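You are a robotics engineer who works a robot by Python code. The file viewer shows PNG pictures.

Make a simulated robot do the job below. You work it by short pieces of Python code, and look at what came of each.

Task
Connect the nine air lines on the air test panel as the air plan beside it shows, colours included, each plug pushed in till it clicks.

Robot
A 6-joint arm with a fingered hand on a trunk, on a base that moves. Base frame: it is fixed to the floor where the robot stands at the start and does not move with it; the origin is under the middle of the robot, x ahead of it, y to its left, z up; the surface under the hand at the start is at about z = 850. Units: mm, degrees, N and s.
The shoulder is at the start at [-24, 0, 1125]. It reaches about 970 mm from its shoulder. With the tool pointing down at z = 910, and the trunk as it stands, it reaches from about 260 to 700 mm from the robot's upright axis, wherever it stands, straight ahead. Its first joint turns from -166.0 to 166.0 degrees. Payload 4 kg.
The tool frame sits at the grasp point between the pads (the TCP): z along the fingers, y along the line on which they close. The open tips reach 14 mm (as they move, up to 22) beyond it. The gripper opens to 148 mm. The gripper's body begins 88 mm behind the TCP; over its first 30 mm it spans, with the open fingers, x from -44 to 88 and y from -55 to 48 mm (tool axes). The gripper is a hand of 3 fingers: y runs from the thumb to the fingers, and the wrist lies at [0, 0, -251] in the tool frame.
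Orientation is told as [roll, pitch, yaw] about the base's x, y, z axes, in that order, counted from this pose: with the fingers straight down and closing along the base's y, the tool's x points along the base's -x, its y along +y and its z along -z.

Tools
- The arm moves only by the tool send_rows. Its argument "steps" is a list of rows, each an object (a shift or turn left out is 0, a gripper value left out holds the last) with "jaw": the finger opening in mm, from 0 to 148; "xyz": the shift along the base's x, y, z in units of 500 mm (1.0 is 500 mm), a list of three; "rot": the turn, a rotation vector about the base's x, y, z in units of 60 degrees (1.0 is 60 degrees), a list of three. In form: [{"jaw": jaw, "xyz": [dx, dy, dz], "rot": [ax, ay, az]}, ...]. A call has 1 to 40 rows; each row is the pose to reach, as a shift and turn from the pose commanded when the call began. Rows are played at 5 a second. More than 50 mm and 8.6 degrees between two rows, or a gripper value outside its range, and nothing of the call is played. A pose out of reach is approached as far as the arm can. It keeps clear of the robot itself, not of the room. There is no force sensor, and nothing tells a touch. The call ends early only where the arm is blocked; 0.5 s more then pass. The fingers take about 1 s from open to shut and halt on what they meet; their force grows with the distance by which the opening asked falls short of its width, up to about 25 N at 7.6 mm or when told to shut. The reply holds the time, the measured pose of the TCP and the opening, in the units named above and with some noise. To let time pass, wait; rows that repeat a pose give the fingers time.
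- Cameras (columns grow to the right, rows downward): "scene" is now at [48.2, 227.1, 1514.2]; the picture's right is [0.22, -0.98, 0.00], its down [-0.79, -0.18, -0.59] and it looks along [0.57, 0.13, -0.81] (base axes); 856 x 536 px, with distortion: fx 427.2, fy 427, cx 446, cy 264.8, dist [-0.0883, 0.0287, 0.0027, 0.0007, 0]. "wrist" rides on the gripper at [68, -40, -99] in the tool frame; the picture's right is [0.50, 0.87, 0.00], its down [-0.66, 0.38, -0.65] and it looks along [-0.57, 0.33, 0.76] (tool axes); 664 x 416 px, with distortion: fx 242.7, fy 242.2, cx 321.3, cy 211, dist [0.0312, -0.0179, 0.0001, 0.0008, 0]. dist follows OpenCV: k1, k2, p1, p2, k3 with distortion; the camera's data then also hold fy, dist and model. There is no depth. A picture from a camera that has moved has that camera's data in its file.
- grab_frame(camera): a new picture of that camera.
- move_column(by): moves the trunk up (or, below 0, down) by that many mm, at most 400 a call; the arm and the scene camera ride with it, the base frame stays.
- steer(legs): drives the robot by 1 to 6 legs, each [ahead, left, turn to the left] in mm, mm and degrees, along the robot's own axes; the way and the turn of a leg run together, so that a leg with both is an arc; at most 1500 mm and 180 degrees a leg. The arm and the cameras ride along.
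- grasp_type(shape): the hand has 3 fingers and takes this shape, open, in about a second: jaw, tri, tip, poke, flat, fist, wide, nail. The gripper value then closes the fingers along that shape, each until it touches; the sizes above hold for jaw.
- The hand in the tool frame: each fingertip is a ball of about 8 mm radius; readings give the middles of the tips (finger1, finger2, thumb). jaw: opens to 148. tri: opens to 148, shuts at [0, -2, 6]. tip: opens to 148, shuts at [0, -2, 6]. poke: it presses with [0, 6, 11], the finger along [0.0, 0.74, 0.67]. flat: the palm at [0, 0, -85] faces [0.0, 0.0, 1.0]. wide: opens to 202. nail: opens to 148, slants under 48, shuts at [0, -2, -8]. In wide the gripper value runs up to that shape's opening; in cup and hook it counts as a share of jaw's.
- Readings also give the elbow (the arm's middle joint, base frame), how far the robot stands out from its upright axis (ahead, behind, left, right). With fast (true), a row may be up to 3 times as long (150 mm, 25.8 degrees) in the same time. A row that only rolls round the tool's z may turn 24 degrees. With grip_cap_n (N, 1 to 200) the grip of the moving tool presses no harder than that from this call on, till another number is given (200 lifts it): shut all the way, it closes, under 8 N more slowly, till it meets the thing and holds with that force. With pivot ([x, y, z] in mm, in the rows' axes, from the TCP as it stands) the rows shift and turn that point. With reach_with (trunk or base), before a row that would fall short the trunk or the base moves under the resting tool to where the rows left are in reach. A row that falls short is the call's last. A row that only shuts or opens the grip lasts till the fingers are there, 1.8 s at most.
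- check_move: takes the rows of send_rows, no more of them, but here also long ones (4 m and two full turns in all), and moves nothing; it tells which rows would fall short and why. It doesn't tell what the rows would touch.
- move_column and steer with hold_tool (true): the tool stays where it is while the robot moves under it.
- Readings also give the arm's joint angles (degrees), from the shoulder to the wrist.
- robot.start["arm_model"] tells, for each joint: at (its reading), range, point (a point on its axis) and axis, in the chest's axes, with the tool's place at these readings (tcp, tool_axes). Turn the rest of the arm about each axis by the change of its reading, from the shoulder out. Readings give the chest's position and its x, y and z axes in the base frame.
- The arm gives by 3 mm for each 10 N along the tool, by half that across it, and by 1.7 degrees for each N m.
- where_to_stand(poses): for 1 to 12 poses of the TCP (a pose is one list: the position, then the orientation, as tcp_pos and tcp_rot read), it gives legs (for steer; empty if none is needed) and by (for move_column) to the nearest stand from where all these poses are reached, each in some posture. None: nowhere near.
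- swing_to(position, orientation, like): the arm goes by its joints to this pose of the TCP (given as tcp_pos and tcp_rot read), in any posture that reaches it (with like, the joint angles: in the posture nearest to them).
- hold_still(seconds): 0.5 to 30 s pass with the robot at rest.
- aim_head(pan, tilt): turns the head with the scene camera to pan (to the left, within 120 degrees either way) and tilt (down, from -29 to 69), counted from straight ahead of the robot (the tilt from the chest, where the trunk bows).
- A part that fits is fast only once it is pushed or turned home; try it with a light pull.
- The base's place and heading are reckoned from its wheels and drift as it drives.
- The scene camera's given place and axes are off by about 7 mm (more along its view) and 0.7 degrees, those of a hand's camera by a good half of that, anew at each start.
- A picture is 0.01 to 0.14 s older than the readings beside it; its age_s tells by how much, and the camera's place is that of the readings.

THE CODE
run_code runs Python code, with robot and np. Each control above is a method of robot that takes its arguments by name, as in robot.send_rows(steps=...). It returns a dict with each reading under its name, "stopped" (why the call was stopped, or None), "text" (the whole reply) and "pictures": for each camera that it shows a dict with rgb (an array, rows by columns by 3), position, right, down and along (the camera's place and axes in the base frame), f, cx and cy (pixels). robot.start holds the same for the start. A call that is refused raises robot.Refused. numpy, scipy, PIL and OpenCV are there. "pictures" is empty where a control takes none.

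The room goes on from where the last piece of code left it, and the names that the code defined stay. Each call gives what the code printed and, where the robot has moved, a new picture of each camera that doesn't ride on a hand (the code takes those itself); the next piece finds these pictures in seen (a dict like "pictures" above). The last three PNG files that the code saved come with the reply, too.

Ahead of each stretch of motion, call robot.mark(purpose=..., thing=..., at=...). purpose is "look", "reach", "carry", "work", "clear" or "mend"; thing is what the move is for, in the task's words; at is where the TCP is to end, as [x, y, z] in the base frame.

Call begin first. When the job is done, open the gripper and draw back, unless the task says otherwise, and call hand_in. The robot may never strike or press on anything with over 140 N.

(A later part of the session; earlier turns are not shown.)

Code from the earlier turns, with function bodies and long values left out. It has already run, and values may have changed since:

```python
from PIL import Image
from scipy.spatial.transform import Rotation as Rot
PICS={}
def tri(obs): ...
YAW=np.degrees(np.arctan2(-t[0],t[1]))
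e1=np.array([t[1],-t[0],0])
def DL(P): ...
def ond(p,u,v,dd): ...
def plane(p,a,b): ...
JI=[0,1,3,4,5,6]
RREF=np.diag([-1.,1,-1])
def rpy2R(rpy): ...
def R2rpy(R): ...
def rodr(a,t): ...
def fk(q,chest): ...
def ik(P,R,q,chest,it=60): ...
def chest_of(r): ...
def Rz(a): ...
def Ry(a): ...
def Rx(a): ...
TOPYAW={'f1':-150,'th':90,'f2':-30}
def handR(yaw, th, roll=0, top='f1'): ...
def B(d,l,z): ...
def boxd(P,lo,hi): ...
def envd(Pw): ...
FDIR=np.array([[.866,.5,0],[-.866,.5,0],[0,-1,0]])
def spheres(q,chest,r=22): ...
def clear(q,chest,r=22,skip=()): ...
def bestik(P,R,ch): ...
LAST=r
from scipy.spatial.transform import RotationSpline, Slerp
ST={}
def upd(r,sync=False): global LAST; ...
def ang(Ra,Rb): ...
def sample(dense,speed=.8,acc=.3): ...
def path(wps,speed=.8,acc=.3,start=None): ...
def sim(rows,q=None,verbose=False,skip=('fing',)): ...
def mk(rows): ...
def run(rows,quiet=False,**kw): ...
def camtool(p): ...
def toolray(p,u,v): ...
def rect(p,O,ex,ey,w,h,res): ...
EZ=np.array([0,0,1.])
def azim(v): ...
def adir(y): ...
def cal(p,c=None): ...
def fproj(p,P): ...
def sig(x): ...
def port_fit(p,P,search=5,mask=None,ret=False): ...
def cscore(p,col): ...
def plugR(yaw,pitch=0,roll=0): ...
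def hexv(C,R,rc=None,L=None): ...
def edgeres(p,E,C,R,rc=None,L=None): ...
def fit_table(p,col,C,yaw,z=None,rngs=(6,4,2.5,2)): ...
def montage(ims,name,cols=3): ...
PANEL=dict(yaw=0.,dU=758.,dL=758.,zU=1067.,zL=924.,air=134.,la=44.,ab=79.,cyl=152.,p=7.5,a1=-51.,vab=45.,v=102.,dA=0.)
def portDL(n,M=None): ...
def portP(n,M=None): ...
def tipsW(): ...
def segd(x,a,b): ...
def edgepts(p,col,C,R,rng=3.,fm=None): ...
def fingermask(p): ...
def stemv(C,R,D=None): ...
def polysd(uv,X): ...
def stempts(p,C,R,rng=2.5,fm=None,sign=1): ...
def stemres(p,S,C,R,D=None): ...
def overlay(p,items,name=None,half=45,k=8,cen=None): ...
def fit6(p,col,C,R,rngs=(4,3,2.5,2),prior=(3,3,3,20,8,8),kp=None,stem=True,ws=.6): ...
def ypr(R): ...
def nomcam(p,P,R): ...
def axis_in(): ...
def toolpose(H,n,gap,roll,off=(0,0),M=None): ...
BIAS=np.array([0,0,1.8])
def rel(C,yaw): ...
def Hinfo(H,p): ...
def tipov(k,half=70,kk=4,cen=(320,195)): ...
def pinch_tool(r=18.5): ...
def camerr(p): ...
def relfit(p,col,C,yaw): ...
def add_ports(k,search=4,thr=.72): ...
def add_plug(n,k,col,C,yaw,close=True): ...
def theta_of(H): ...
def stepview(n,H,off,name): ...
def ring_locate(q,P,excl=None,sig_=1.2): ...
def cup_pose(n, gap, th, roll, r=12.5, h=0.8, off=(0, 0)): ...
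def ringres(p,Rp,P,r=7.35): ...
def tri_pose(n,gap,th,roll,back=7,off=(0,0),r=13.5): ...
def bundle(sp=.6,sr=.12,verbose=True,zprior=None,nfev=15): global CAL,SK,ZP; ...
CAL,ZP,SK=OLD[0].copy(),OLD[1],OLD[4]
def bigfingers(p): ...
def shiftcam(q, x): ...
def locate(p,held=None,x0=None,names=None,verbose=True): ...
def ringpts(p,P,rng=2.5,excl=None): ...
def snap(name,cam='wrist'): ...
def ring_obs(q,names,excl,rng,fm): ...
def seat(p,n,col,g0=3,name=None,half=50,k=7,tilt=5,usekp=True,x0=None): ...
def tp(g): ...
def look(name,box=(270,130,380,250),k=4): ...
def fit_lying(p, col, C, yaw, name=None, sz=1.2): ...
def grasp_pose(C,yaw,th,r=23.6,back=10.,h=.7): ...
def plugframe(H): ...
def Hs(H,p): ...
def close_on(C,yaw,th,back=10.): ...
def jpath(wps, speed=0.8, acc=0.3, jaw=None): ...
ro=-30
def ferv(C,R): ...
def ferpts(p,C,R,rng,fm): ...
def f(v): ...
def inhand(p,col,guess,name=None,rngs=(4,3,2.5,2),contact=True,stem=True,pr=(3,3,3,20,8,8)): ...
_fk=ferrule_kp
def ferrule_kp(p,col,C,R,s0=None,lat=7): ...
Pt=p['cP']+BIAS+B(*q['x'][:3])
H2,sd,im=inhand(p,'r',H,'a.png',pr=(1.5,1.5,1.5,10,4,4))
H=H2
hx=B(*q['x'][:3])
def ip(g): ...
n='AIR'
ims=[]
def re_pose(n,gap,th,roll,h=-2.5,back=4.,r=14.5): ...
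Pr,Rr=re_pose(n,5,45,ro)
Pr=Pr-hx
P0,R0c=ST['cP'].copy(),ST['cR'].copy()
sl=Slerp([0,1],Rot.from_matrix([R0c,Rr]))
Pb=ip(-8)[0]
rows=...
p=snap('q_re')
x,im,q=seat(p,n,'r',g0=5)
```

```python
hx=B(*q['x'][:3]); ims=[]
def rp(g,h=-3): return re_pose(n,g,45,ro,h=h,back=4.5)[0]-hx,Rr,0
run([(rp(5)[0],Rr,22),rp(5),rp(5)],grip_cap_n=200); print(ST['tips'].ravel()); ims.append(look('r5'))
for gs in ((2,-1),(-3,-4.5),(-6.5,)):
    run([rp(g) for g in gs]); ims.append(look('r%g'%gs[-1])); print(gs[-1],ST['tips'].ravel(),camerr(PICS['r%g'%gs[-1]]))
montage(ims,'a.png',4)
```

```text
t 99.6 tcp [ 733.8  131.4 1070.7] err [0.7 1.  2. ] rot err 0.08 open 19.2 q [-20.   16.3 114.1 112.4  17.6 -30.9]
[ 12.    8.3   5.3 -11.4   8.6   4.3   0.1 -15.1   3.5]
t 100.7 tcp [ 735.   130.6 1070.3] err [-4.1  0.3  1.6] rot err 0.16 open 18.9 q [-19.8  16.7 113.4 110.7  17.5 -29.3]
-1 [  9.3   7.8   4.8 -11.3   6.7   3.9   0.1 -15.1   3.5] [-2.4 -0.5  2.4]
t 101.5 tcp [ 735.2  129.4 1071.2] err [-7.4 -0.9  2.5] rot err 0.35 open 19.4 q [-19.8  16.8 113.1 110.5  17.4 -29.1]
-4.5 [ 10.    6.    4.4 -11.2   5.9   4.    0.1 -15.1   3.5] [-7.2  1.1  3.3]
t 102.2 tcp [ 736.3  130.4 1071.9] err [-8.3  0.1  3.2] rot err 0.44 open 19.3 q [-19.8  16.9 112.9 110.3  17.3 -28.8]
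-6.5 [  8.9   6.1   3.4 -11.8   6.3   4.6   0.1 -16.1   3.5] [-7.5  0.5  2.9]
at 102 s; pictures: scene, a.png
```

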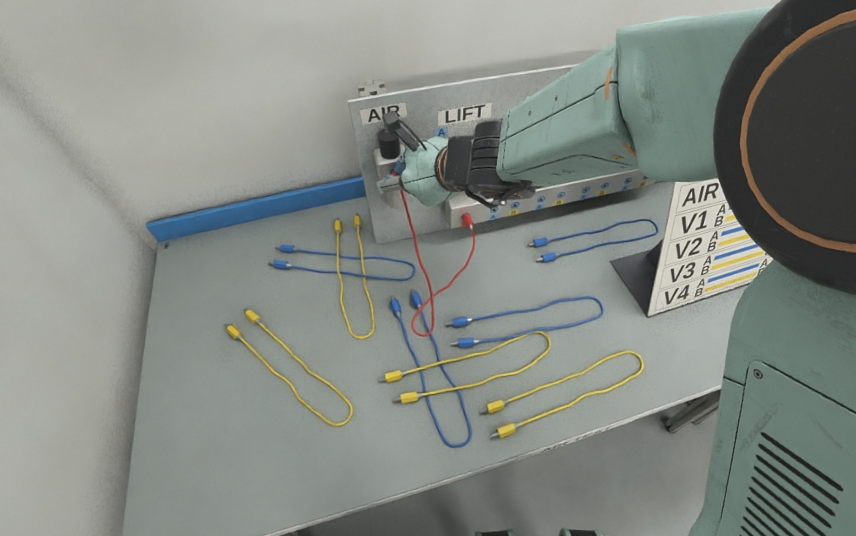

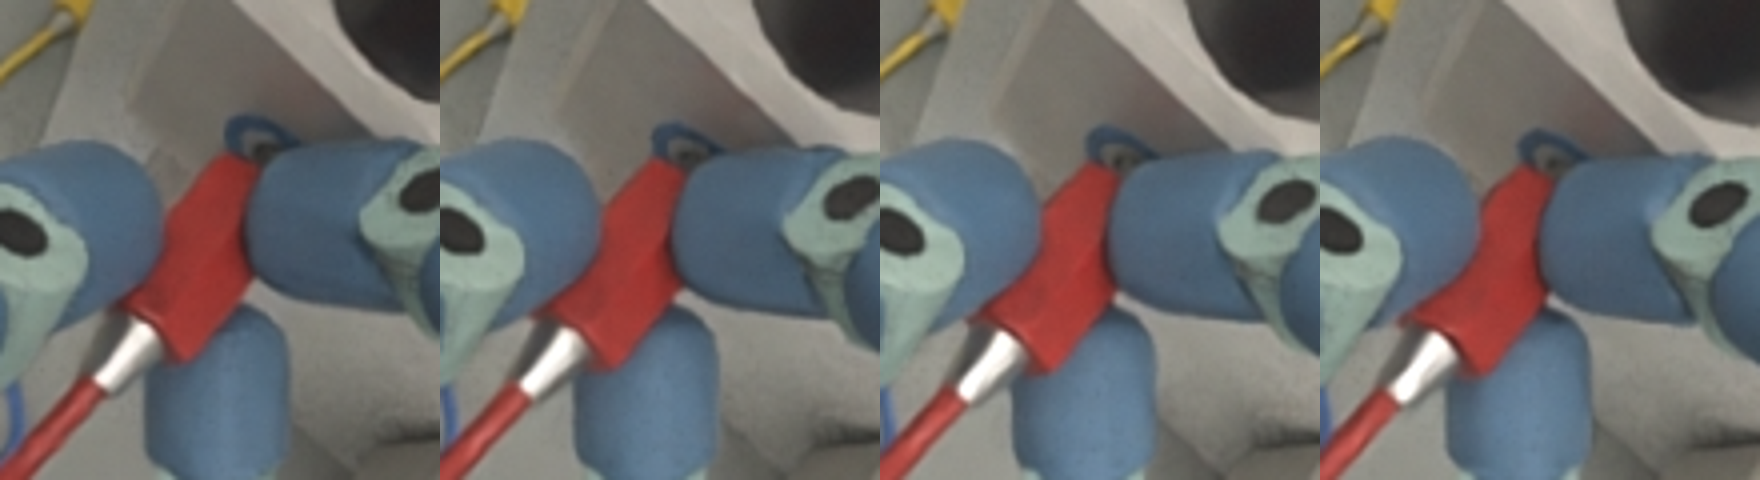

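```python
ims=[]
for k in ('r5','r-6.5'):
    p=PICS[k]; x,im,q=seat(p,n,'r',g0=5,tilt=12,x0=np.r_[camerr(p)-DL(BIAS),0,0,0]); ims.append(im)
    Pt=p['cP']+BIAS+B(*q['x'][:3]); print(((Pt+p['tips']@(q['dR']@p['cR']).T-portP(n))@(Rz(YAW)@Rx(-ro))).ravel())
run([rp(-2),rp(3)]); ims.append(look('r_ease',k=6).resize((700,700))); print(ST['tips'].ravel())
montage(ims,'a.png')
```

```text
AIR gap 4.6 yaw 2.7 pitch 5.1 roll 17 score 39 rings {'AIR': 16, 'LB': 22} hand off [1.8 1.6 1.5]
[ -7.8  -1.7  10.7 -22.8 -13.6  -2.8 -24.5  12.7  -3.6]
AIR gap 3.4 yaw 6.9 pitch 8.5 roll 23 score 30 rings {'AIR': 14, 'LB': 14} hand off [-6.1  0.3  3.2]
[ -8.3  -1.7  11.7 -20.  -12.1  -1.8 -21.2  13.3  -1.8]
t 103.2 tcp [ 736.   130.  1070.1] err [ 0.9 -0.4  1.4] rot err 0.24 open 18.3 q [-19.9  16.5 113.7 111.8  17.5 -30.4]
[ 10.    5.2   4.6 -11.8   6.3   4.6   0.3 -15.6   5. ]
at 103 s; pictures: scene
```

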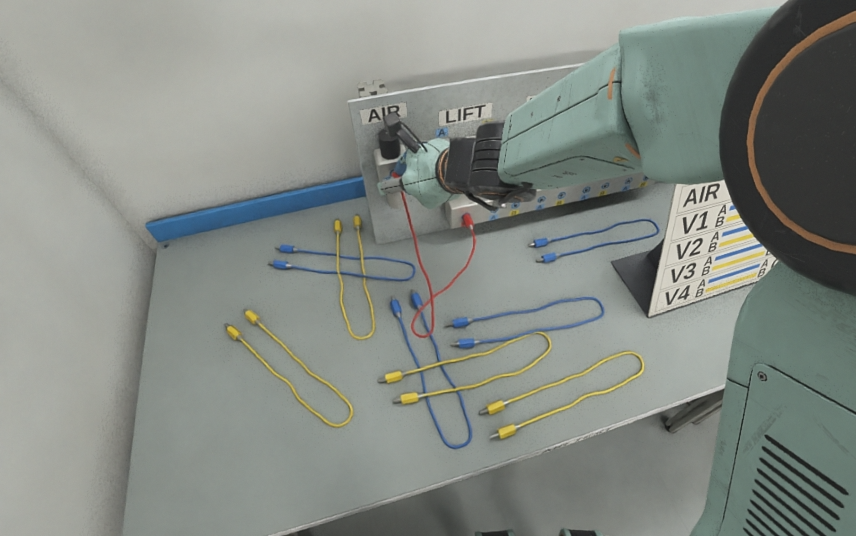

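```python
ims=[]
def cp_(g,j=0): return re_pose(n,g,45,ro,h=-3,back=-4.,r=11.5)[0]-hx,Rr,j
print(DL(ST['cP']),DL(cp_(4.5)[0]))
run([(rp(4.5)[0],Rr,0),(rp(7)[0],Rr,24),cp_(5.5,24),cp_(5.5,24)]); ims.append(look('u0')); print(ST['tips'].ravel())
run([cp_(5.5),cp_(5.5)]); ims.append(look('u1')); print(ST['tips'].ravel(),camerr(PICS['u1']))
for gs in ((2,-1),(-3,-4.5),(-6.5,)):
    run([cp_(g) for g in gs]); ims.append(look('u%g'%gs[-1])); print(gs[-1],ST['tips'].ravel(),camerr(PICS['u%g'%gs[-1]]))
montage(ims,'a.png',3)
```

```text
[ 735.1  130.4 1068.7] [ 724.   131.  1067.8]
t 104.5 tcp [ 722.7  132.4 1069.9] err [-0.3  1.4  2.1] rot err 0.13 open 22.7 q [-20.   15.2 116.1 114.8  17.9 -33.4]
[ 12.4   7.    5.4 -14.3   7.1   3.5  -0.4 -18.2   5.3]
t 105.7 tcp [ 723.2  131.2 1070.5] err [0.2 0.2 2.7] rot err 0.21 open 15.8 q [-20.   15.1 116.2 114.8  17.9 -33.4]
[  7.9   5.3   4.   -7.8   5.5   5.    0.5 -15.7   5.5] [-0.3 -0.1  2.9]
t 106.7 tcp [ 727.4  131.1 1071.5] err [-2.2  0.2  3.7] rot err 0.13 open 16.8 q [-19.9  15.6 115.2 113.   17.8 -31.6]
-1 [  4.3   3.    2.   -8.4   5.6   4.9   0.4 -14.7   4.5] [-1.9 -0.1  3.2]
t 107.3 tcp [ 728.   129.8 1070.7] err [-5.  -1.1  2.9] rot err 0.1 open 16.9 q [-19.9  16.  114.6 112.2  17.8 -30.8]
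-4.5 [  3.8   1.5   0.8 -10.1   5.6   4.6   0.4 -14.7   4.5] [-3.6 -0.4  3.4]
t 108.2 tcp [ 732.5  130.  1071.8] err [-2.5 -0.9  4. ] rot err 0.1 open 16.9 q [-19.9  16.2 114.1 111.6  17.7 -30.1]
-6.5 [  3.8   1.5   0.8 -10.1   5.6   4.6   0.4 -14.7   4.5] [-2.6 -0.9  4.1]
at 108 s; pictures: scene, a.png
```

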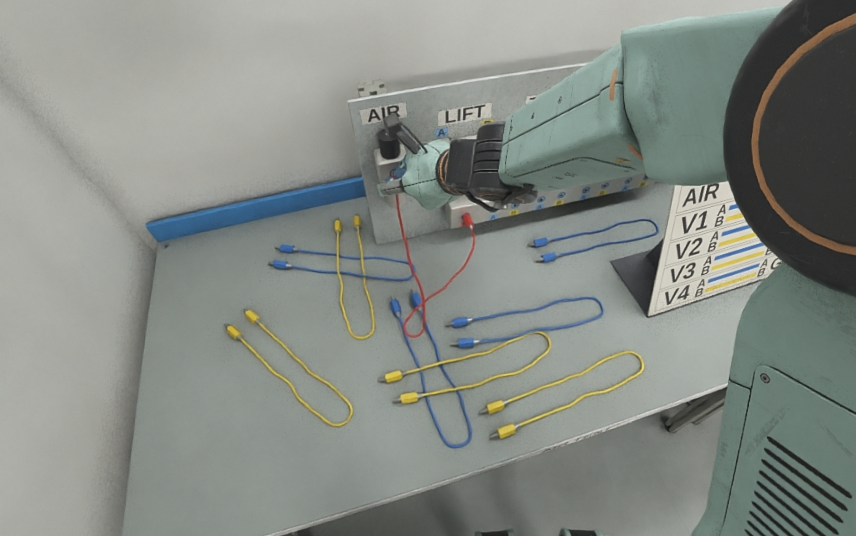

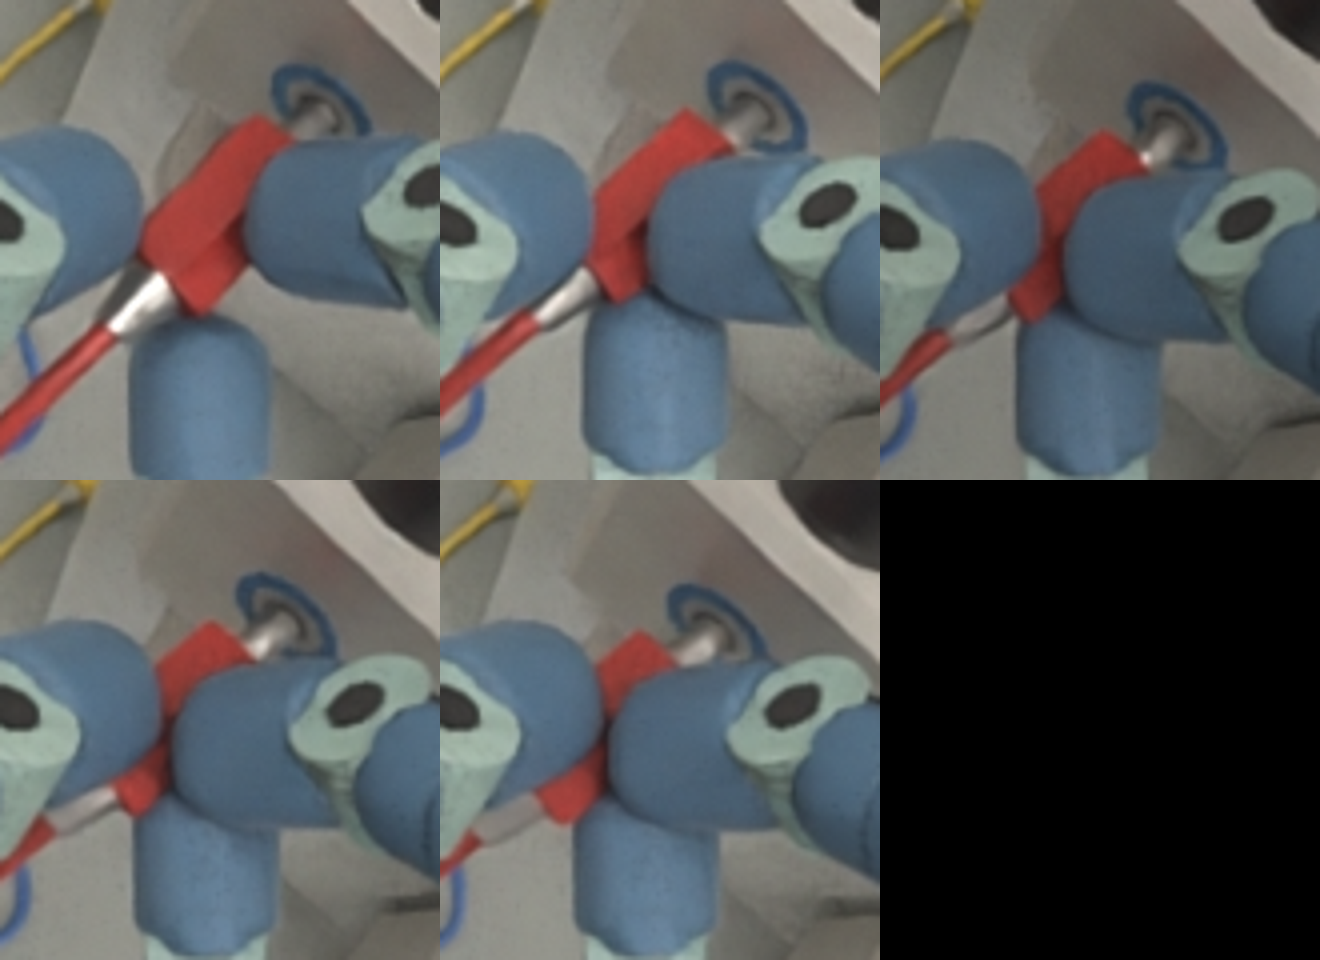

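```python
import inspect
p=snap('a0'); s=snap('s0','scene')
Image.fromarray(p['rgb']).resize((1328,832),Image.BICUBIC).save('w.png')
Image.fromarray(s['rgb']).resize((1712,1072),Image.BICUBIC).save('s.png')
look('a0',(250,120,400,270),6).save('c.png')
print(DL(ST['P']),DL(ST['cP']),hx)
print(robot.start.keys())
```

```text
[ 732.5  130.  1071.8] [ 735.   130.9 1067.8] [-0.7  1.2  3. ]
dict_keys(['stopped', 'text', 't', 'tcp_pos', 'tcp_rot', 'opening', 'shape', 'fingertips', 'joint angles', 'elbow', 'trunk travel left (down, up)', 'robot x, y, heading', 'stands out', 'chest position', 'chest axes', 'head pan, tilt', 'pictures', 'arm_model'])
at 108 s; pictures: w.png, s.png, c.png
```

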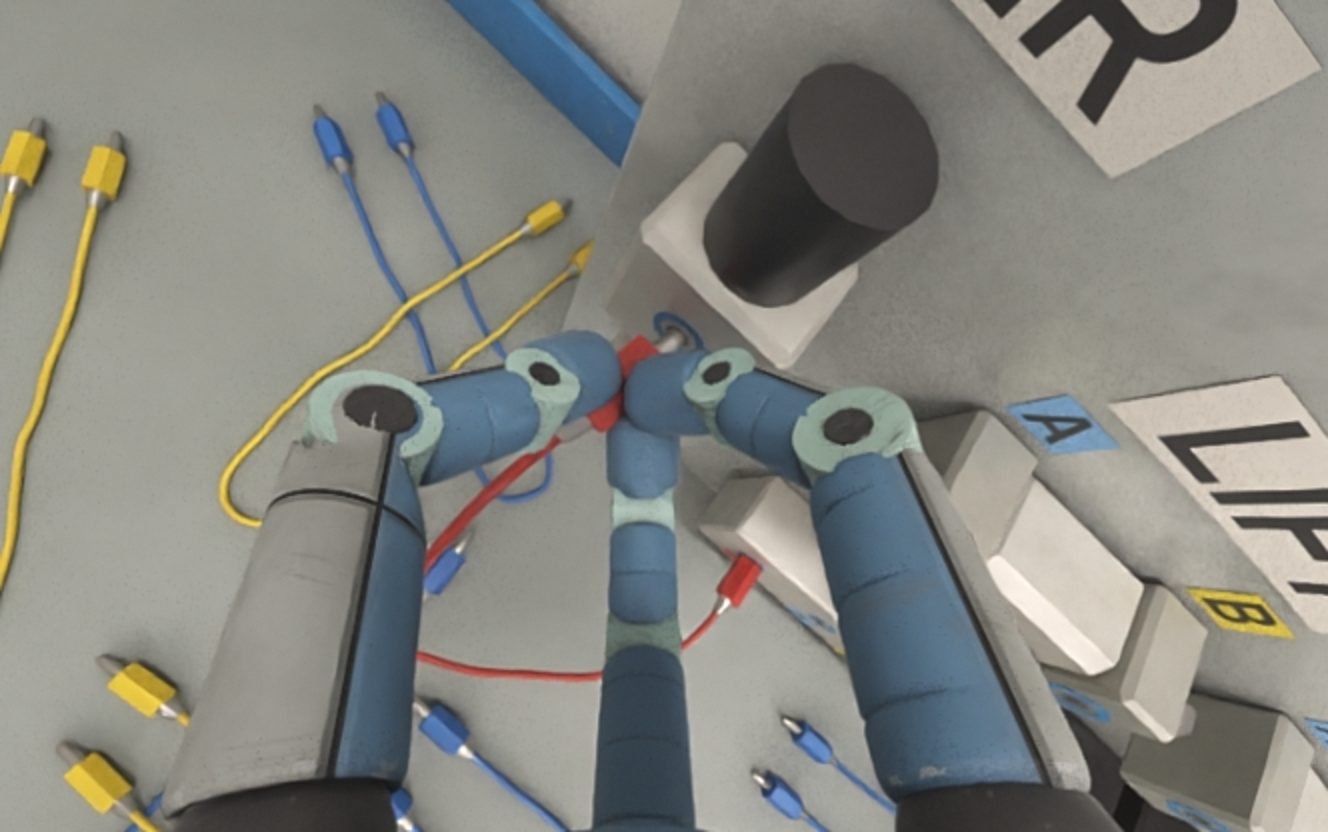

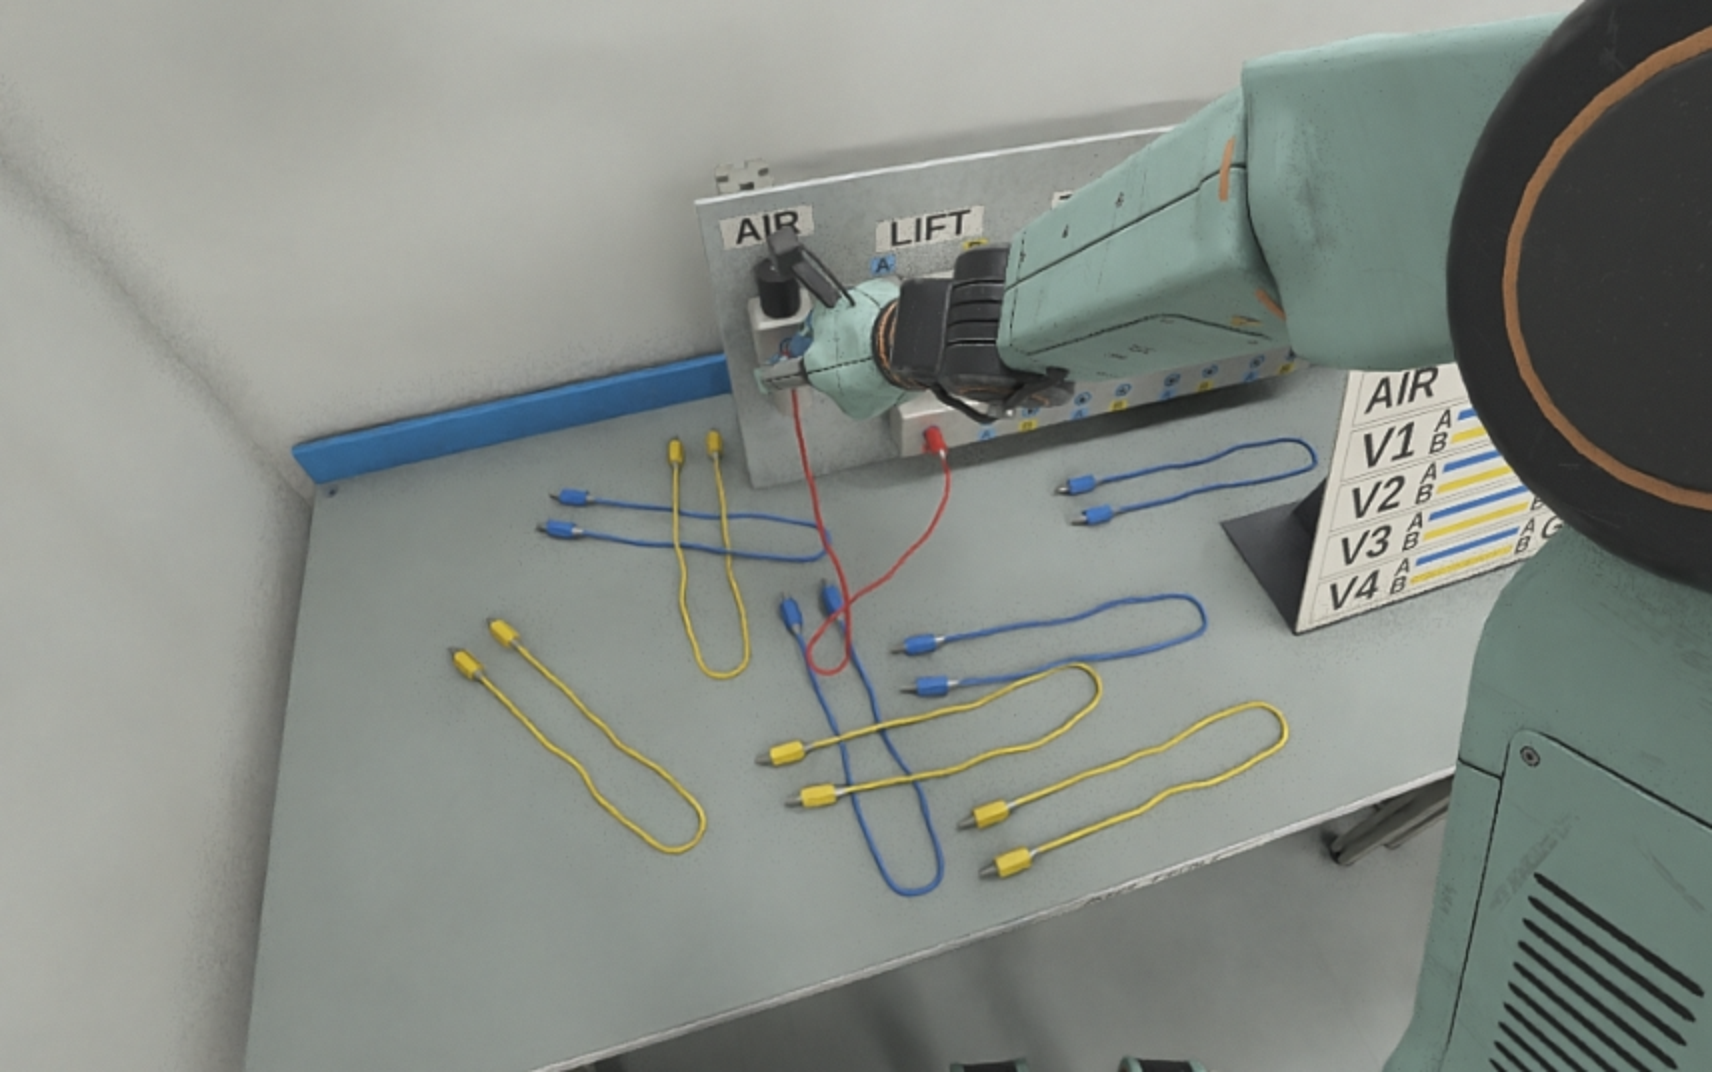

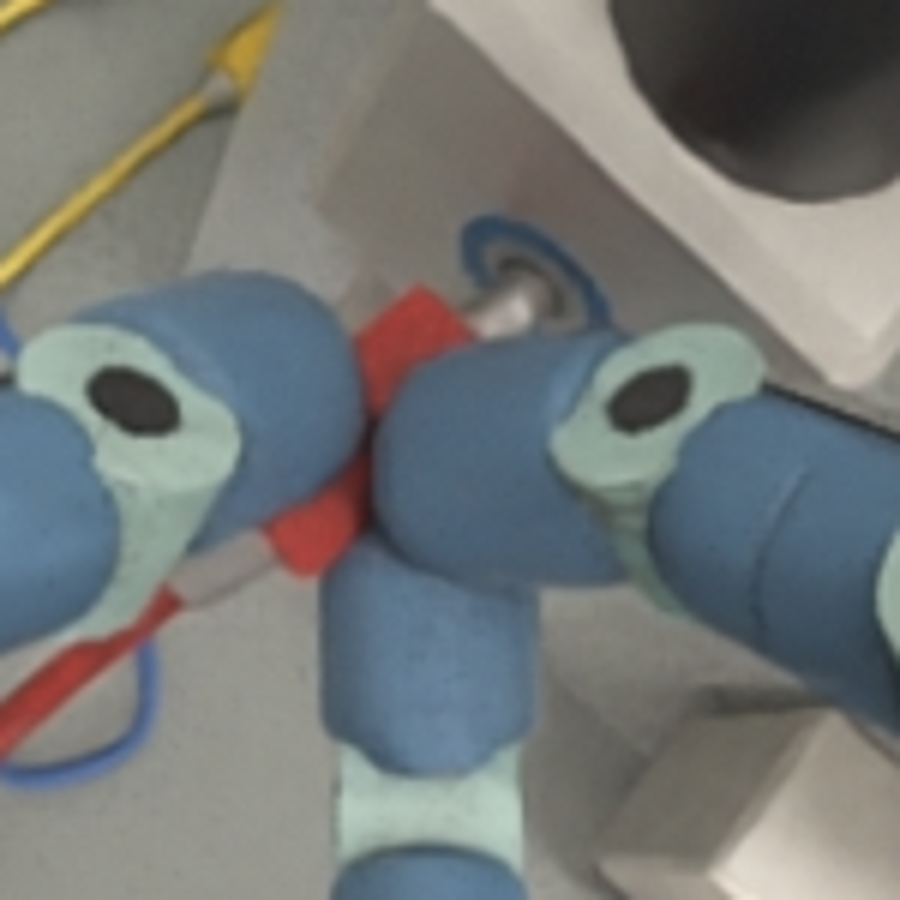

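```python
x,im,q=seat(p,'AIR','r',g0=9,name='c.png',tilt=20)
print(x)
print(FDIR,TOPYAW,RREF)
y0=YAW+PANEL['yaw']
Rp=plugR(y0+x[1],x[2],x[3]); c=portP('AIR')+axis_in()*3-Rp[:,0]*(x[0]+3+12.5)
Pt=p['cP']+BIAS+B(*q['x'][:3]); 
Hn=(p['cR'].T@(c-Pt),p['cR'].T@Rp)
print('H',Hn[0],Hn[1][:,0])
Hn2,sd,im2=inhand(p,'r',Hn,'d.png',contact=False)
print(Hn2[0],Hn2[1][:,0],sd); print(Hs(Hn2,p))
```

```text
AIR gap 9.2 yaw -7.5 pitch 8.8 roll 26 score 30 rings {'AIR': 33, 'LB': 34, 'TA': 20} hand off [-2.1  0.3  3.5]
[ 9.2 -7.5  8.8 26.1 -0.1 -0. ]
[[ 0.9  0.5  0. ]
 [-0.9  0.5  0. ]
 [ 0.  -1.   0. ]] {'f1': -150, 'th': 90, 'f2': -30} [[-1.  0.  0.]
 [ 0.  1.  0.]
 [ 0.  0. -1.]]
H [-4.1 -4.2  9.1] [0.7 0.4 0.6]
[-4.3 -4.5  9.5] [0.7 0.5 0.6] [0.2 0.3 0.6 2.5 1.3 0.7]
('theta 35.0 tips', array([  3.2,  -0.3,  12.9,  -2.1, -11.6,   4.6,  -4.5,  11.1,   3. ]), 'open', 16.9)
at 108 s; pictures: c.png, d.png
```

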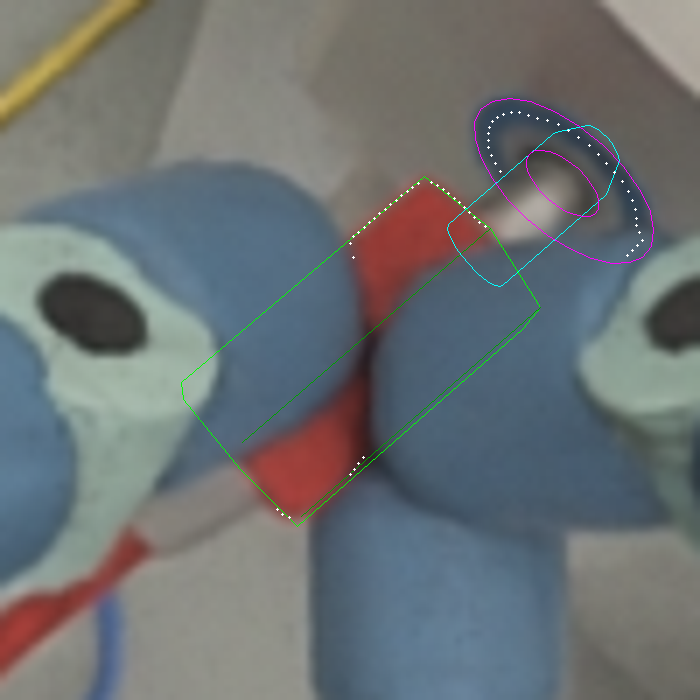

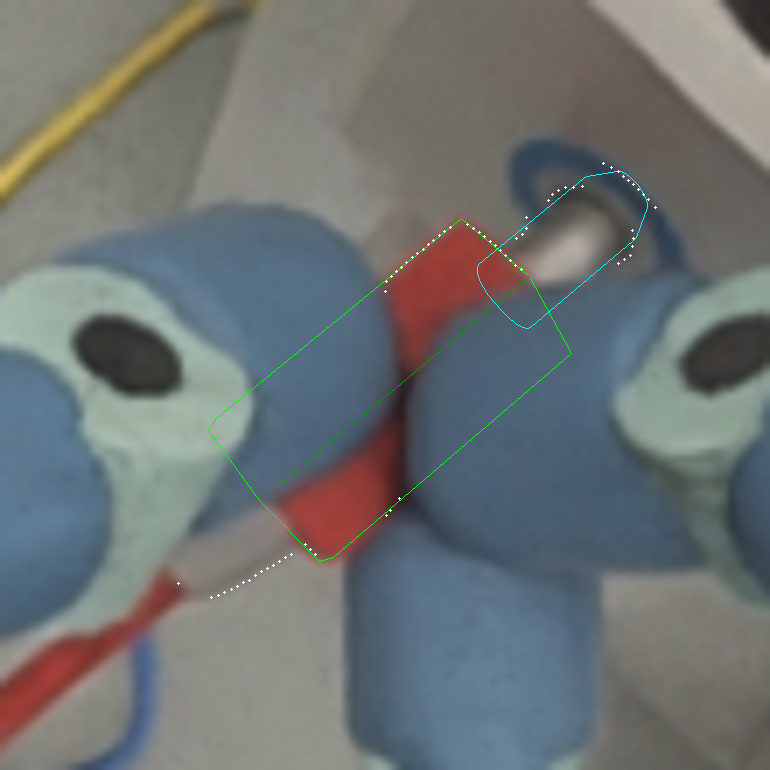

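```python
H=Hn2; n='AIR'; ro=-30
print('hx',hx,DL(hx))
for ro_ in (-25,-30,-35,-40):
    ro=ro_; P_,R_=ip(-5)[:2]; print(ro,DL(P_-ST['cP']),ang(R_,ST['cR']))
```

```text
hx [-0.7  1.2  3. ] [-0.3  1.4  3. ]
-25 [-0.3 -3.6  5.7] 13.252927222560906
-30 [-0.3 -4.4  5.2] 10.99810167558411
-35 [-0.3 -5.2  4.6] 10.776548908953226
-40 [-0.3 -5.9  3.9] 12.695172258517646
at 108 s; pictures: none, as the robot has not moved
```

```python
ro=-32
rows=path([ip(-5.5)],speed=.6)+[ip(-8),ip(-10.5),ip(-12.5),ip(-12.5)]
sim(rows)
robot.mark(purpose='mend',thing='red line plug at AIR',at=[float(v) for v in rows[-1][0]])
r=run(rows)
p=snap('a1'); x,im,q=seat(p,'AIR','r',g0=5,name='c.png',tilt=10); print(ST['tips'],ST['open'])
```

```text
rows 8 end q [-16.6  19.2 104.2  67.9  26.    8. ] max dq 16 max err 0.0 clear (38, 'reg', 'hand-112', 6)
t 110.2 tcp [ 739.1  126.6 1076.1] err [-3.1  0.4  3.3] rot err 0.33 open 13.4 q [-16.6  18.7 104.7  68.2  26.1   7.6]
AIR gap 9.0 yaw -1.4 pitch 3.4 roll 30 score 24 rings {'AIR': 23} hand off [-1.6  1.4  0. ]
[[  0.4  -0.9  -0.3]
 [-10.1   4.8   4.4]
 [ -0.7 -12.9   3.6]] 13.4
at 110 s; pictures: scene, c.png
```

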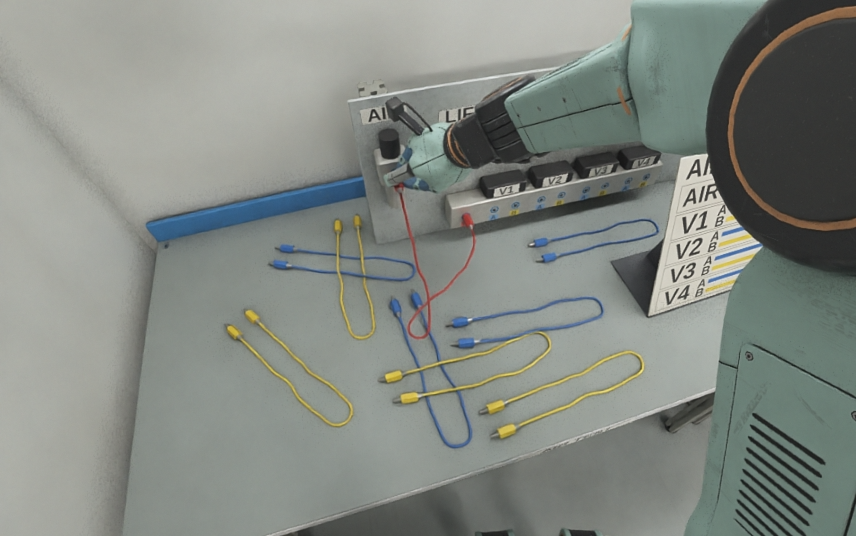

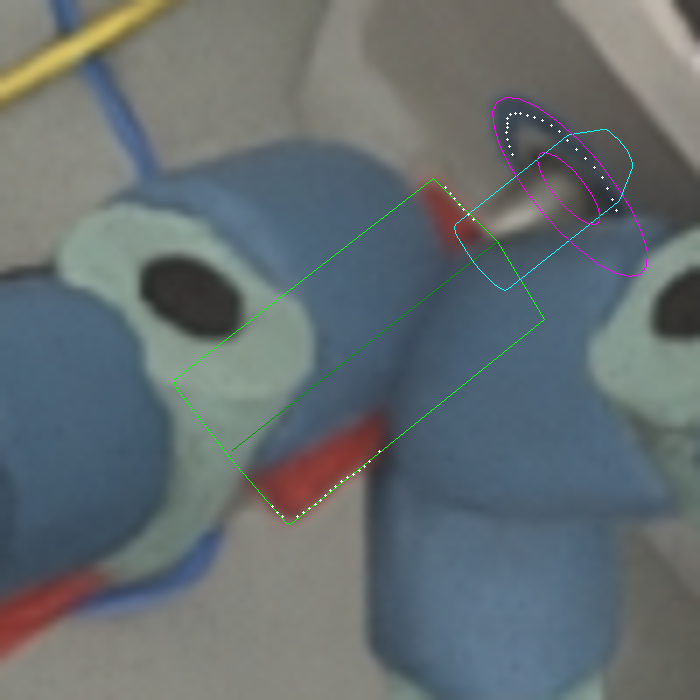

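```python
hx=B(-1.2,1.2,2.0)
upv=Rz(YAW)@Rx(-ro)@EZ; a=axis_in(); P0=ST['cP'].copy(); R0=ST['cR'].copy()
for ro2 in (-45,-60,-70,-80,-90):
    Pt,Rt=tri_pose('AIR',9,65,ro2,back=6); Pt=Pt-hx-a*6
    rows=[(P0-a*1.5+upv*3,R0,0),(P0-a*3+upv*7,R0,0)]
    rows+=path([(P0-a*18+upv*8,R0,34),(Pt-a*3+upv*2,Rt,34),(Pt,Rt,34)],speed=.8,start=rows[-1])
    print(ro2); sim(rows)
    Pe=Pt+a*22; print(ik(Pe,Rt,sim(rows)[0],ST['ch']))
```

```text
-45
rows 10 end q [-27.1  17.5 101.1  -4.4  23.8 -37.6] max dq 76 max err 0.0 clear (40, 'reg', 'hand-112', 0)
rows 10 end q [-27.1  17.5 101.1  -4.4  23.8 -37.6] max dq 76 max err 0.0 clear (40, 'reg', 'hand-112', 0)
(array([-26.6,  20.4,  96.3,  -3.4,  25.7, -38.9]), 0.004017484065189534)
-60
rows 11 end q [-20.3  17.5 103.4  39.5  24.3 -76. ] max dq 76 max err 0.0 clear (40, 'reg', 'hand-112', 0)
rows 11 end q [-20.3  17.5 103.4  39.5  24.3 -76. ] max dq 76 max err 0.0 clear (40, 'reg', 'hand-112', 0)
(array([-20.1,  20.4,  98.6,  37.1,  25.9, -73.5]), 0.010379265429071203)
-70
rows 12 end q [-16.   18.8 104.5  61.4  30.3 -94.4] max dq 76 max err 0.0 clear (40, 'reg', 'hand-112', 0)
rows 12 end q [-16.   18.8 104.5  61.4  30.3 -94.4] max dq 76 max err 0.0 clear (40, 'reg', 'hand-112', 0)
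(array([-16. ,  21.6,  99.8,  58.5,  31.3, -91. ]), 0.011920370324219052)
-80
rows 13 end q [ -12.3   21.   105.4   75.5   38.5 -105. ] max dq 76 max err 0.0 clear (40, 'reg', 'hand-112', 0)
rows 13 end q [ -12.3   21.   105.4   75.5   38.5 -105. ] max dq 76 max err 0.0 clear (40, 'reg', 'hand-112', 0)
(array([ -12.4,   23.6,  100.6,   73. ,   38.9, -101.8]), 0.00937330589376957)
-90
rows 15 end q [  -9.1   23.9  105.9   84.9   47.5 -111. ] max dq 76 max err 0.0 clear (40, 'reg', 'hand-112', 0)
rows 15 end q [  -9.1   23.9  105.9   84.9   47.5 -111. ] max dq 76 max err 0.0 clear (40, 'reg', 'hand-112', 0)
(array([  -9.4,   26.5,  101.1,   83.1,   47.5, -108. ]), 0.0068240698196215845)
at 110 s; pictures: none, as the robot has not moved
```

```python
ro2=-45
Pt,Rt=tri_pose('AIR',9,65,ro2,back=6); Pt=Pt-hx-a*6
rows=[(P0-a*1.5+upv*3,R0,0),(P0-a*3+upv*7,R0,0)]
rows+=path([(P0-a*18+upv*8,R0,34),(Pt-a*3+upv*2,Rt,34),(Pt,Rt,34)],speed=.8,start=rows[-1])
sim(rows,verbose=True); print(ang(R0,Rt),ST['q'],LAST['joint angles'],JI, ang(R0,handR(YAW,35,-32)),ang(ST['R'],R0))
print(fk(ST['q'],ST['ch']))
```

```text
0 [ 740.8  124.6 1075.3] [-28.3  32.8  67.7  -7.8  66.3 -59.5] 0.0 76 (40, 'reg', 'hand-112')
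1 [ 739.3  122.5 1078.7] [-28.2  32.3  67.9  -7.7  66.5 -59.7] 0.0 0 (43, 'reg', 'hand-112')
2 [ 726.2  122.1 1079.5] [-28.4  30.   71.9  -7.9  64.9 -59.2] 0.0 4 (55, 'reg', 'hand-112')
3 [ 722.9  122.3 1079.3] [-28.   27.5  76.5  -6.9  59.9 -56.9] 0.0 5 (62, 'reg', 'hand-112')
4 [ 721.4  123.1 1078.4] [-27.5  24.7  82.1  -5.7  52.9 -53.7] 0.0 7 (69, 'reg', 'hand-112')
5 [ 720.3  124.4 1076.7] [-27.1  22.2  87.3  -4.6  45.9 -50.4] 0.0 7 (75, 'reg', 'hand-112')
6 [ 719.6  126.1 1074.5] [-26.9  20.1  92.3  -3.8  38.7 -46.8] 0.0 7 (80, 'reg', 'hand-112')
7 [ 719.3  128.1 1071.8] [-26.9  18.3  97.1  -3.6  31.4 -42.8] 0.0 7 (85, 'reg', 'hand-112')
8 [ 719.2  129.7 1069.6] [-27.   17.3 100.4  -3.9  25.9 -39.3] 0.0 6 (88, 'reg', 'hand-112')
9 [ 722.2  131.3 1067. ] [-27.1  17.5 101.1  -4.4  23.8 -37.6] 0.0 2 (86, 'reg', 'hand-112')
rows 10 end q [-27.1  17.5 101.1  -4.4  23.8 -37.6] max dq 76 max err 0.0 clear (40, 'reg', 'hand-112', 0)
34.32246987197563 [-16.6  18.7 104.7  68.2  26.1   7.6] [-16.6, 18.7, 0.0, 104.7, 68.2, 26.1, 7.6] [0, 1, 3, 4, 5, 6] 4.228735255521992 0.3286663706794865
(array([ 671.3,  335.5, 1074.9]), array([[-0.4, -0.8,  0.5],
       [-0.9,  0.4, -0.1],
       [-0.1, -0.5, -0.8]]), array([[  74.8,   58.6,  958.8],
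       [  96.8,   58.5, 1124.9],
       [ 290.3,  102.5, 1444.7],
       [ 394.1,  134.6, 1401.5],
       [ 563.6,  190.3, 1248.6],
       [ 593.7,  230.8, 1200.1]]), array([[-0.1,  0. , -1. ],
       [-0.3,  1. ,  0. ],
       [-0.3,  1. ,  0. ],
       [ 0.7,  0.2, -0.7],
       [ 0.5,  0.5,  0.7],
       [ 0.4,  0.6, -0.7]]))
at 110 s; pictures: none, as the robot has not moved
```

```python
import types
used=set()
for k,v in list(globals().items()):
    if isinstance(v,types.FunctionType) and v.__globals__ is globals():
        def names(c):
            s=set(c.co_names)
            for cc in c.co_consts:
                if isinstance(cc,types.CodeType): s|=names(cc)
            return s
        for nm in names(v.__code__):
            if nm in globals() and not callable(globals()[nm]) and not isinstance(globals()[nm],types.ModuleType): used.add((nm,k))
from collections import defaultdict
D_=defaultdict(list)
for a_,b_ in used: D_[a_].append(b_)
print(dict(D_)); print(robot.start['arm_model'])
```

```text
{'DIM': ['bundle', 'stemv', 'edgepts', 'hexv'], 'USED': ['seat', 'ring_obs'], 'x': ['ring_locate', 'port_fit', 'fit_lying', 'locate', 'fit_table', 'bundle', 'fit6', 'seat', 'inhand'], 'ZP': ['add_plug', 'fit_lying', 'bundle'], 'MT': ['camerr', 'nomcam'], 'r_': ['path', 'ik', 'locate', 'stempts', 'fit_table', 'overlay', 'spheres', 'bundle', 'sample', 'add_plug', 'ring_locate', 'fit_lying', 'jpath'], 'EZ': ['seat', 'cup_pose', 'port_fit', 're_pose', 'toolpose', 'stepview', 'tri_pose', 'overlay', 'ringres', 'ringpts'], 'c_': ['polysd', 'envd', 'port_fit', 'plugframe', 'fproj', 'edgeres', 'toolpose', 'ringpts'], 'PANEL': ['tri_pose', 're_pose', 'portDL', 'axis_in', 'bundle', 'cup_pose', 'seat', 'toolpose'], 'YAW': ['ypr', 'axis_in', 'seat', 'cup_pose', 'fit_lying', 'toolpose',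 'tri_pose', 'ring_obs', 're_pose', 'Hinfo'], 'LAST': ['upd', 'f'], 'PICS': ['add_ports', 'add_plug', 'tipov', 'snap', 'bundle'], 'PD': ['envd'], 'e2': ['overlay', 'B', 'ringres', 'ringpts', 'port_fit', 'seat', 'cup_pose', 'toolpose', 'DL', 'stepview', 'envd', 'tri_pose'], 'robot': ['snap', 'run'], 'JR': ['ik'], 'PORT': ['locate', 'add_ports'], 'SK': ['fit_lying', 'ferrule_kp', 'bundle', 'seat', 'ferv', 'inhand'], 'PE': ['bundle', 'add_plug'], 'BIAS': ['cup_pose', 'rel', 'grasp_pose', 'relfit', 'stepview', 'tri_pose', 'fit_lying', 're_pose', 'locate', 'close_on', 'ip'], 'ST': ['snap', 'ip', 'upd', 'close_on', 'mk', 'f', 'sim', 'Hs', 'tipsW', 'rel', 'run', 'path', 'jpath'], 'H': ['ip'], 'e1': ['B', 'add_ports', 'envd', 'ond', 'DL', 'ring_obs'], 'R0': ['fk'], 'OBS': ['bundle', 'add_ports'], 'SG': ['envd'], 'n': ['ip', 'cp_', 'rp'], 'FDIR': ['re_pose', 'tri_pose', 'spheres', 'pinch_tool', 'cup_pose', 'grasp_pose'], 'hx': ['tp', 'cp_', 'rp', 'ip'], 'CAL': ['cal', 'bundle'], 'MR': ['nomcam'], 'TIP': ['toolpose'], 'ro': ['cp_', 'rp', 'ip'], 'JP': ['fk'], 'RREF': ['handR', 'rpy2R', 'R2rpy'], 'T0': ['fk'], 'RAD': ['add_ports'], 'PX': ['bundle', 'add_plug'], 'JI': ['upd', 'f'], 'PPLATE': ['envd'], 'TZ': ['pinch_tool'], 'Q0': ['fk'], 'JA': ['fk'], 'TOPYAW': ['handR'], 'ro2': ['tp'], 'Rr': ['cp_', 'rp'], 'FER': ['ferv']}
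{'at': [-41.84, 1.82, 0.0, 89.44, -5.1, 83.1, -47.8], 'range': [[-164.0, 164.0], [-84.0, 118.0], [0.0, 0.0], [2.0, 147.0], [-164.0, 164.0], [-115.0, 115.0], [-172.0, 172.0]], 'point': [[30.0, 0.0, -167.5], [30.0, 0.0, 0.0], [32.7, 2.4, 112.3], [67.2, 33.3, 373.0], [150.2, 107.6, 408.6], [325.2, 264.3, 403.4], [334.5, 264.3, 334.0]], 'axis': [[0.0, 0.0, -1.0], [-0.6671, 0.745, 0.0], [0.0, 0.0, 0.0], [-0.6671, 0.745, 0.0], [0.7448, 0.6669, -0.022], [-0.6659, 0.7407, -0.0888], [0.1321, 0.0, -0.9912]], 'slides': [False, False, False, False, False, False, False], 'tcp': [358.3, 264.3, 154.9], 'tool_axes': [[-0.9912, 0.0, -0.1321], [0.0, 1.0, 0.0], [0.1321, 0.0, -0.9912]]}
at 110 s; pictures: none, as the robot has not moved
```

```python
R0=np.array(robot.start['arm_model']['tool_axes']).T
u_,_,vt_=np.linalg.svd(R0); R0=u_@vt_
pf,Rf,_,_=fk(ST['q'],ST['ch']); print(pf-ST['P'],ang(Rf,ST['R']))
Pc=ST['cP'].copy(); Rc=ST['cR'].copy(); ax=axis_in()
for ro2 in (-45,-55,-65,-75,-90):
    Pt,Rt=tri_pose('AIR',9,65,ro2,back=6); Pt=Pt-hx-ax*6
    rows=[(Pc-ax*1.5+upv*3,Rc,0),(Pc-ax*3+upv*7,Rc,0)]
    rows+=path([(Pc-ax*18+upv*8,Rc,34),(Pt-ax*3+upv*2,Rt,34),(Pt,Rt,34)],speed=.8,start=rows[-1])
    print(ro2); qe=sim(rows)[0]
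    print(ik(Pt+ax*22,Rt,qe,ST['ch']))
```

```text
[ 0.1  1.1 -1.2] 0.11877422907367675
-45
rows 10 end q [-21.8  20.4 127.8 164.   47.9 -68.3] max dq 23 max err 2.0 clear (40, 'reg', 'hand-112', 0)
(array([-21.5,  22.3, 123.6, 163.5,  45.8, -67.2]), 0.001802584909066428)
-55
rows 11 end q [-19.8  22.4 128.  159.6  53.8 -57. ] max dq 19 max err 0.0 clear (40, 'reg', 'hand-112', 0)
(array([-19.7,  24.2, 123.8, 158.8,  51.7, -55.9]), 0.0021323059085948583)
-65
rows 12 end q [-18.3  24.8 128.  156.5  60.3 -47.2] max dq 17 max err 0.0 clear (40, 'reg', 'hand-112', 0)
(array([-18.2,  26.4, 123.9, 155.8,  58. , -46. ]), 0.001765285257553727)
-75
rows 13 end q [-17.2  27.4 127.9 154.8  66.9 -38.3] max dq 15 max err 0.0 clear (40, 'reg', 'hand-112', 0)
(array([-17.2,  29. , 123.7, 154.3,  64.5, -37.1]), 0.0014744040752977)
-90
rows 15 end q [-16.5  31.8 127.2 154.4  76.7 -26.1] max dq 13 max err 0.0 clear (40, 'reg', 'hand-112', 0)
(array([-16.5,  33.2, 123.1, 154. ,  74.2, -24.8]), 0.0012591977088770065)
at 110 s; pictures: none, as the robot has not moved
```

```python
ro2=-55
Pt,Rt=tri_pose('AIR',9,65,ro2,back=6); Pt=Pt-hx-ax*6
rows=[(Pc-ax*1.5+upv*3,Rc,0),(Pc-ax*3+upv*7,Rc,0)]
rows+=[(P_,R_,34) for P_,R_,j in path([(Pc-ax*18+upv*8,Rc,34),(Pt-ax*3+upv*2,Rt,34),(Pt,Rt,34)],speed=.8,start=rows[-1])]
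rows+=[rows[-1]]
robot.mark(purpose='mend',thing='red line plug at AIR',at=[float(v) for v in Pt])
r=run(rows,grip_cap_n=200)
p=snap('a2'); x,im,q=seat(p,'AIR','r',g0=9,name='c.png',tilt=10,half=60,k=6); print(ST['tips'],ST['open'],x)
```

```text
t 112.8 tcp [ 721.3  130.2 1067.4] err [-0.8 -0.7  0.8] rot err 0.23 open 34.1 q [-19.9  22.2 128.4 159.7  54.2 -57. ]
Traceback (most recent call last):
  File "code86", line 9, in <module>
    p=snap('a2'); x,im,q=seat(p,'AIR','r',g0=9,name='c.png',tilt=10,half=60,k=6); print(ST['tips'],ST['open'],x)
                         ~~~~^^^^^^^^^^^^^^^^^^^^^^^^^^^^^^^^^^^^^^^^^^^^^^^^^^^
  File "code63", line 18, in seat
    old=USED.get(n); USED[n]=g0; q=locate(p,x0=x0,verbose=False)
                                   ~~~~~~^^^^^^^^^^^^^^^^^^^^^^^
  File "code62", line 35, in locate
    O=ring_obs(shiftcam(q,x),names,excl,rng,fm)
               ~~~~~~~~^^^^^
  File "code62", line 24, in shiftcam
    o['position']=W+Rm@(q['position']-W)+B(*x[:3]); o['right'],o['down'],o['along']=Rc(q)@Rm.T; o['dR']=Rm; return o
                                                                                    ~~^^^
TypeError: 'numpy.ndarray' object is not callable
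at 113 s; pictures: scene
```

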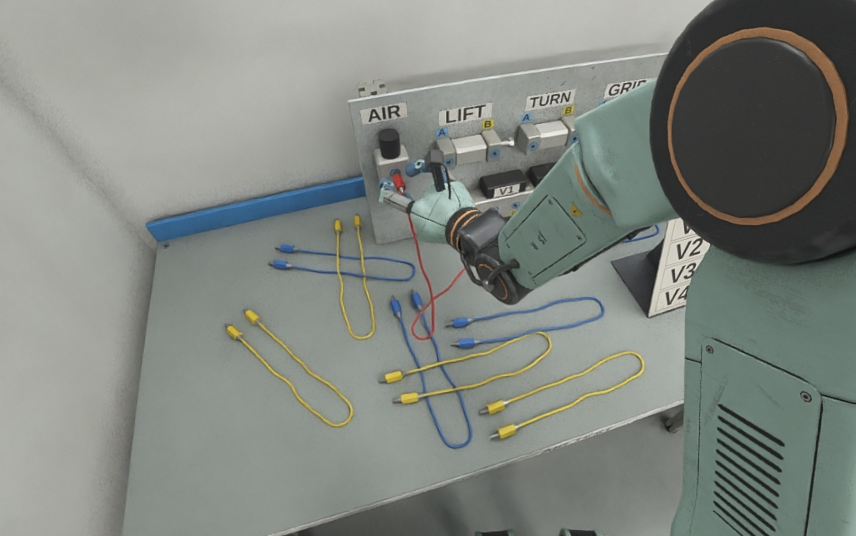

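```python
def Rc(p): return np.array([p['right'],p['down'],p['along']])
import dis
def gl(c):
    s=set(i.argval for i in dis.get_instructions(c) if i.opname=='LOAD_GLOBAL')
    for cc in c.co_consts:
        if isinstance(cc,types.CodeType): s|=gl(cc)
    return s
def reserved():
    o=set()
    for k,v in list(globals().items()):
        if isinstance(v,types.FunctionType) and v.__globals__ is globals(): o|={m for m in gl(v.__code__) if m in globals()}
    return o
print(sorted((k,type(globals()[k]).__name__) for k in reserved() if not callable(globals()[k])))
print(sorted(k for k in reserved() if callable(globals()[k])))
x,im,q=seat(p,'AIR','r',g0=9,name='c.png',tilt=10,half=60,k=6); print(ST['tips'],ST['open'],x)
```

```text
[('BIAS', 'ndarray'), ('CAL', 'ndarray'), ('DIM', 'dict'), ('EZ', 'ndarray'), ('FDIR', 'ndarray'), ('FER', 'list'), ('H', 'tuple'), ('Image', 'module'), ('ImageDraw', 'module'), ('JA', 'ndarray'), ('JI', 'list'), ('JP', 'ndarray'), ('JR', 'ndarray'), ('MR', 'ndarray'), ('MT', 'ndarray'), ('OBS', 'dict'), ('PANEL', 'dict'), ('PD', 'float'), ('PE', 'dict'), ('PICS', 'dict'), ('PORT', 'dict'), ('PPLATE', 'float'), ('PX', 'dict'), ('Q0', 'ndarray'), ('R0', 'ndarray'), ('RAD', 'dict'), ('RREF', 'ndarray'), ('Rr', 'ndarray'), ('SG', 'dict'), ('SK', 'float'), ('ST', 'dict'), ('T0', 'ndarray'), ('TIP', 'float'), ('TOPYAW', 'dict'), ('TZ', 'float'), ('USED', 'dict'), ('YAW', 'float64'), ('ZP', 'float64'), ('cv2', 'module'), ('dis', 'module'), ('e1', 'ndarray'), ('e2', 'ndarray'), ('hx', 'ndarray'), ('n', 'str'), ('np', 'module'), ('ro', 'int'), ('ro2', 'int'), ('robot', 'Robot'), ('types', 'module')]
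['B', 'ConvexHull', 'DL', 'K', 'PchipInterpolator', 'Rc', 'Rot', 'Rx', 'Ry', 'Rz', 'Slerp', '_fk', 'adir', 'ang', 'axis_in', 'azim', 'bigfingers', 'boxd', 'cal', 'chest_of', 'clear', 'cscore', 'edgepts', 'edgeres', 'envd', 'ferpts', 'ferrule_kp', 'ferv', 'fingermask', 'fit_table', 'fk', 'fproj', 'gaussian_filter', 'gl', 'grasp_pose', 'handR', 'hexv', 'ik', 'least_squares', 'locate', 'map_coordinates', 'mk', 'names', 'nomcam', 'overlay', 'plugR', 'plugframe', 'polysd', 'portDL', 'portP', 'port_fit', 'ray', 're_pose', 'rect', 'ring_obs', 'ringpts', 'ringres', 'rodr', 'rpy2R', 'run', 'sample', 'segd', 'shiftcam', 'sig', 'snap', 'spheres', 'stempts', 'stemres', 'stemv', 'theta_of', 'toolpose', 'tri_pose', 'upd', 'ypr']
AIR gap 11.3 yaw 3.7 pitch -0.8 roll 34 score 98 rings {'AIR': 32, 'LA': 12, '1B': 35, '2A': 30} hand off [1.9 0.7 2. ]
[[ 21.9  11.3   6.8]
 [-20.7  11.9   6.2]
 [ -0.2 -25.4   6.4]] 34.1 [11.3  3.7 -0.8 33.7 -0.   0. ]
at 113 s; pictures: c.png
```

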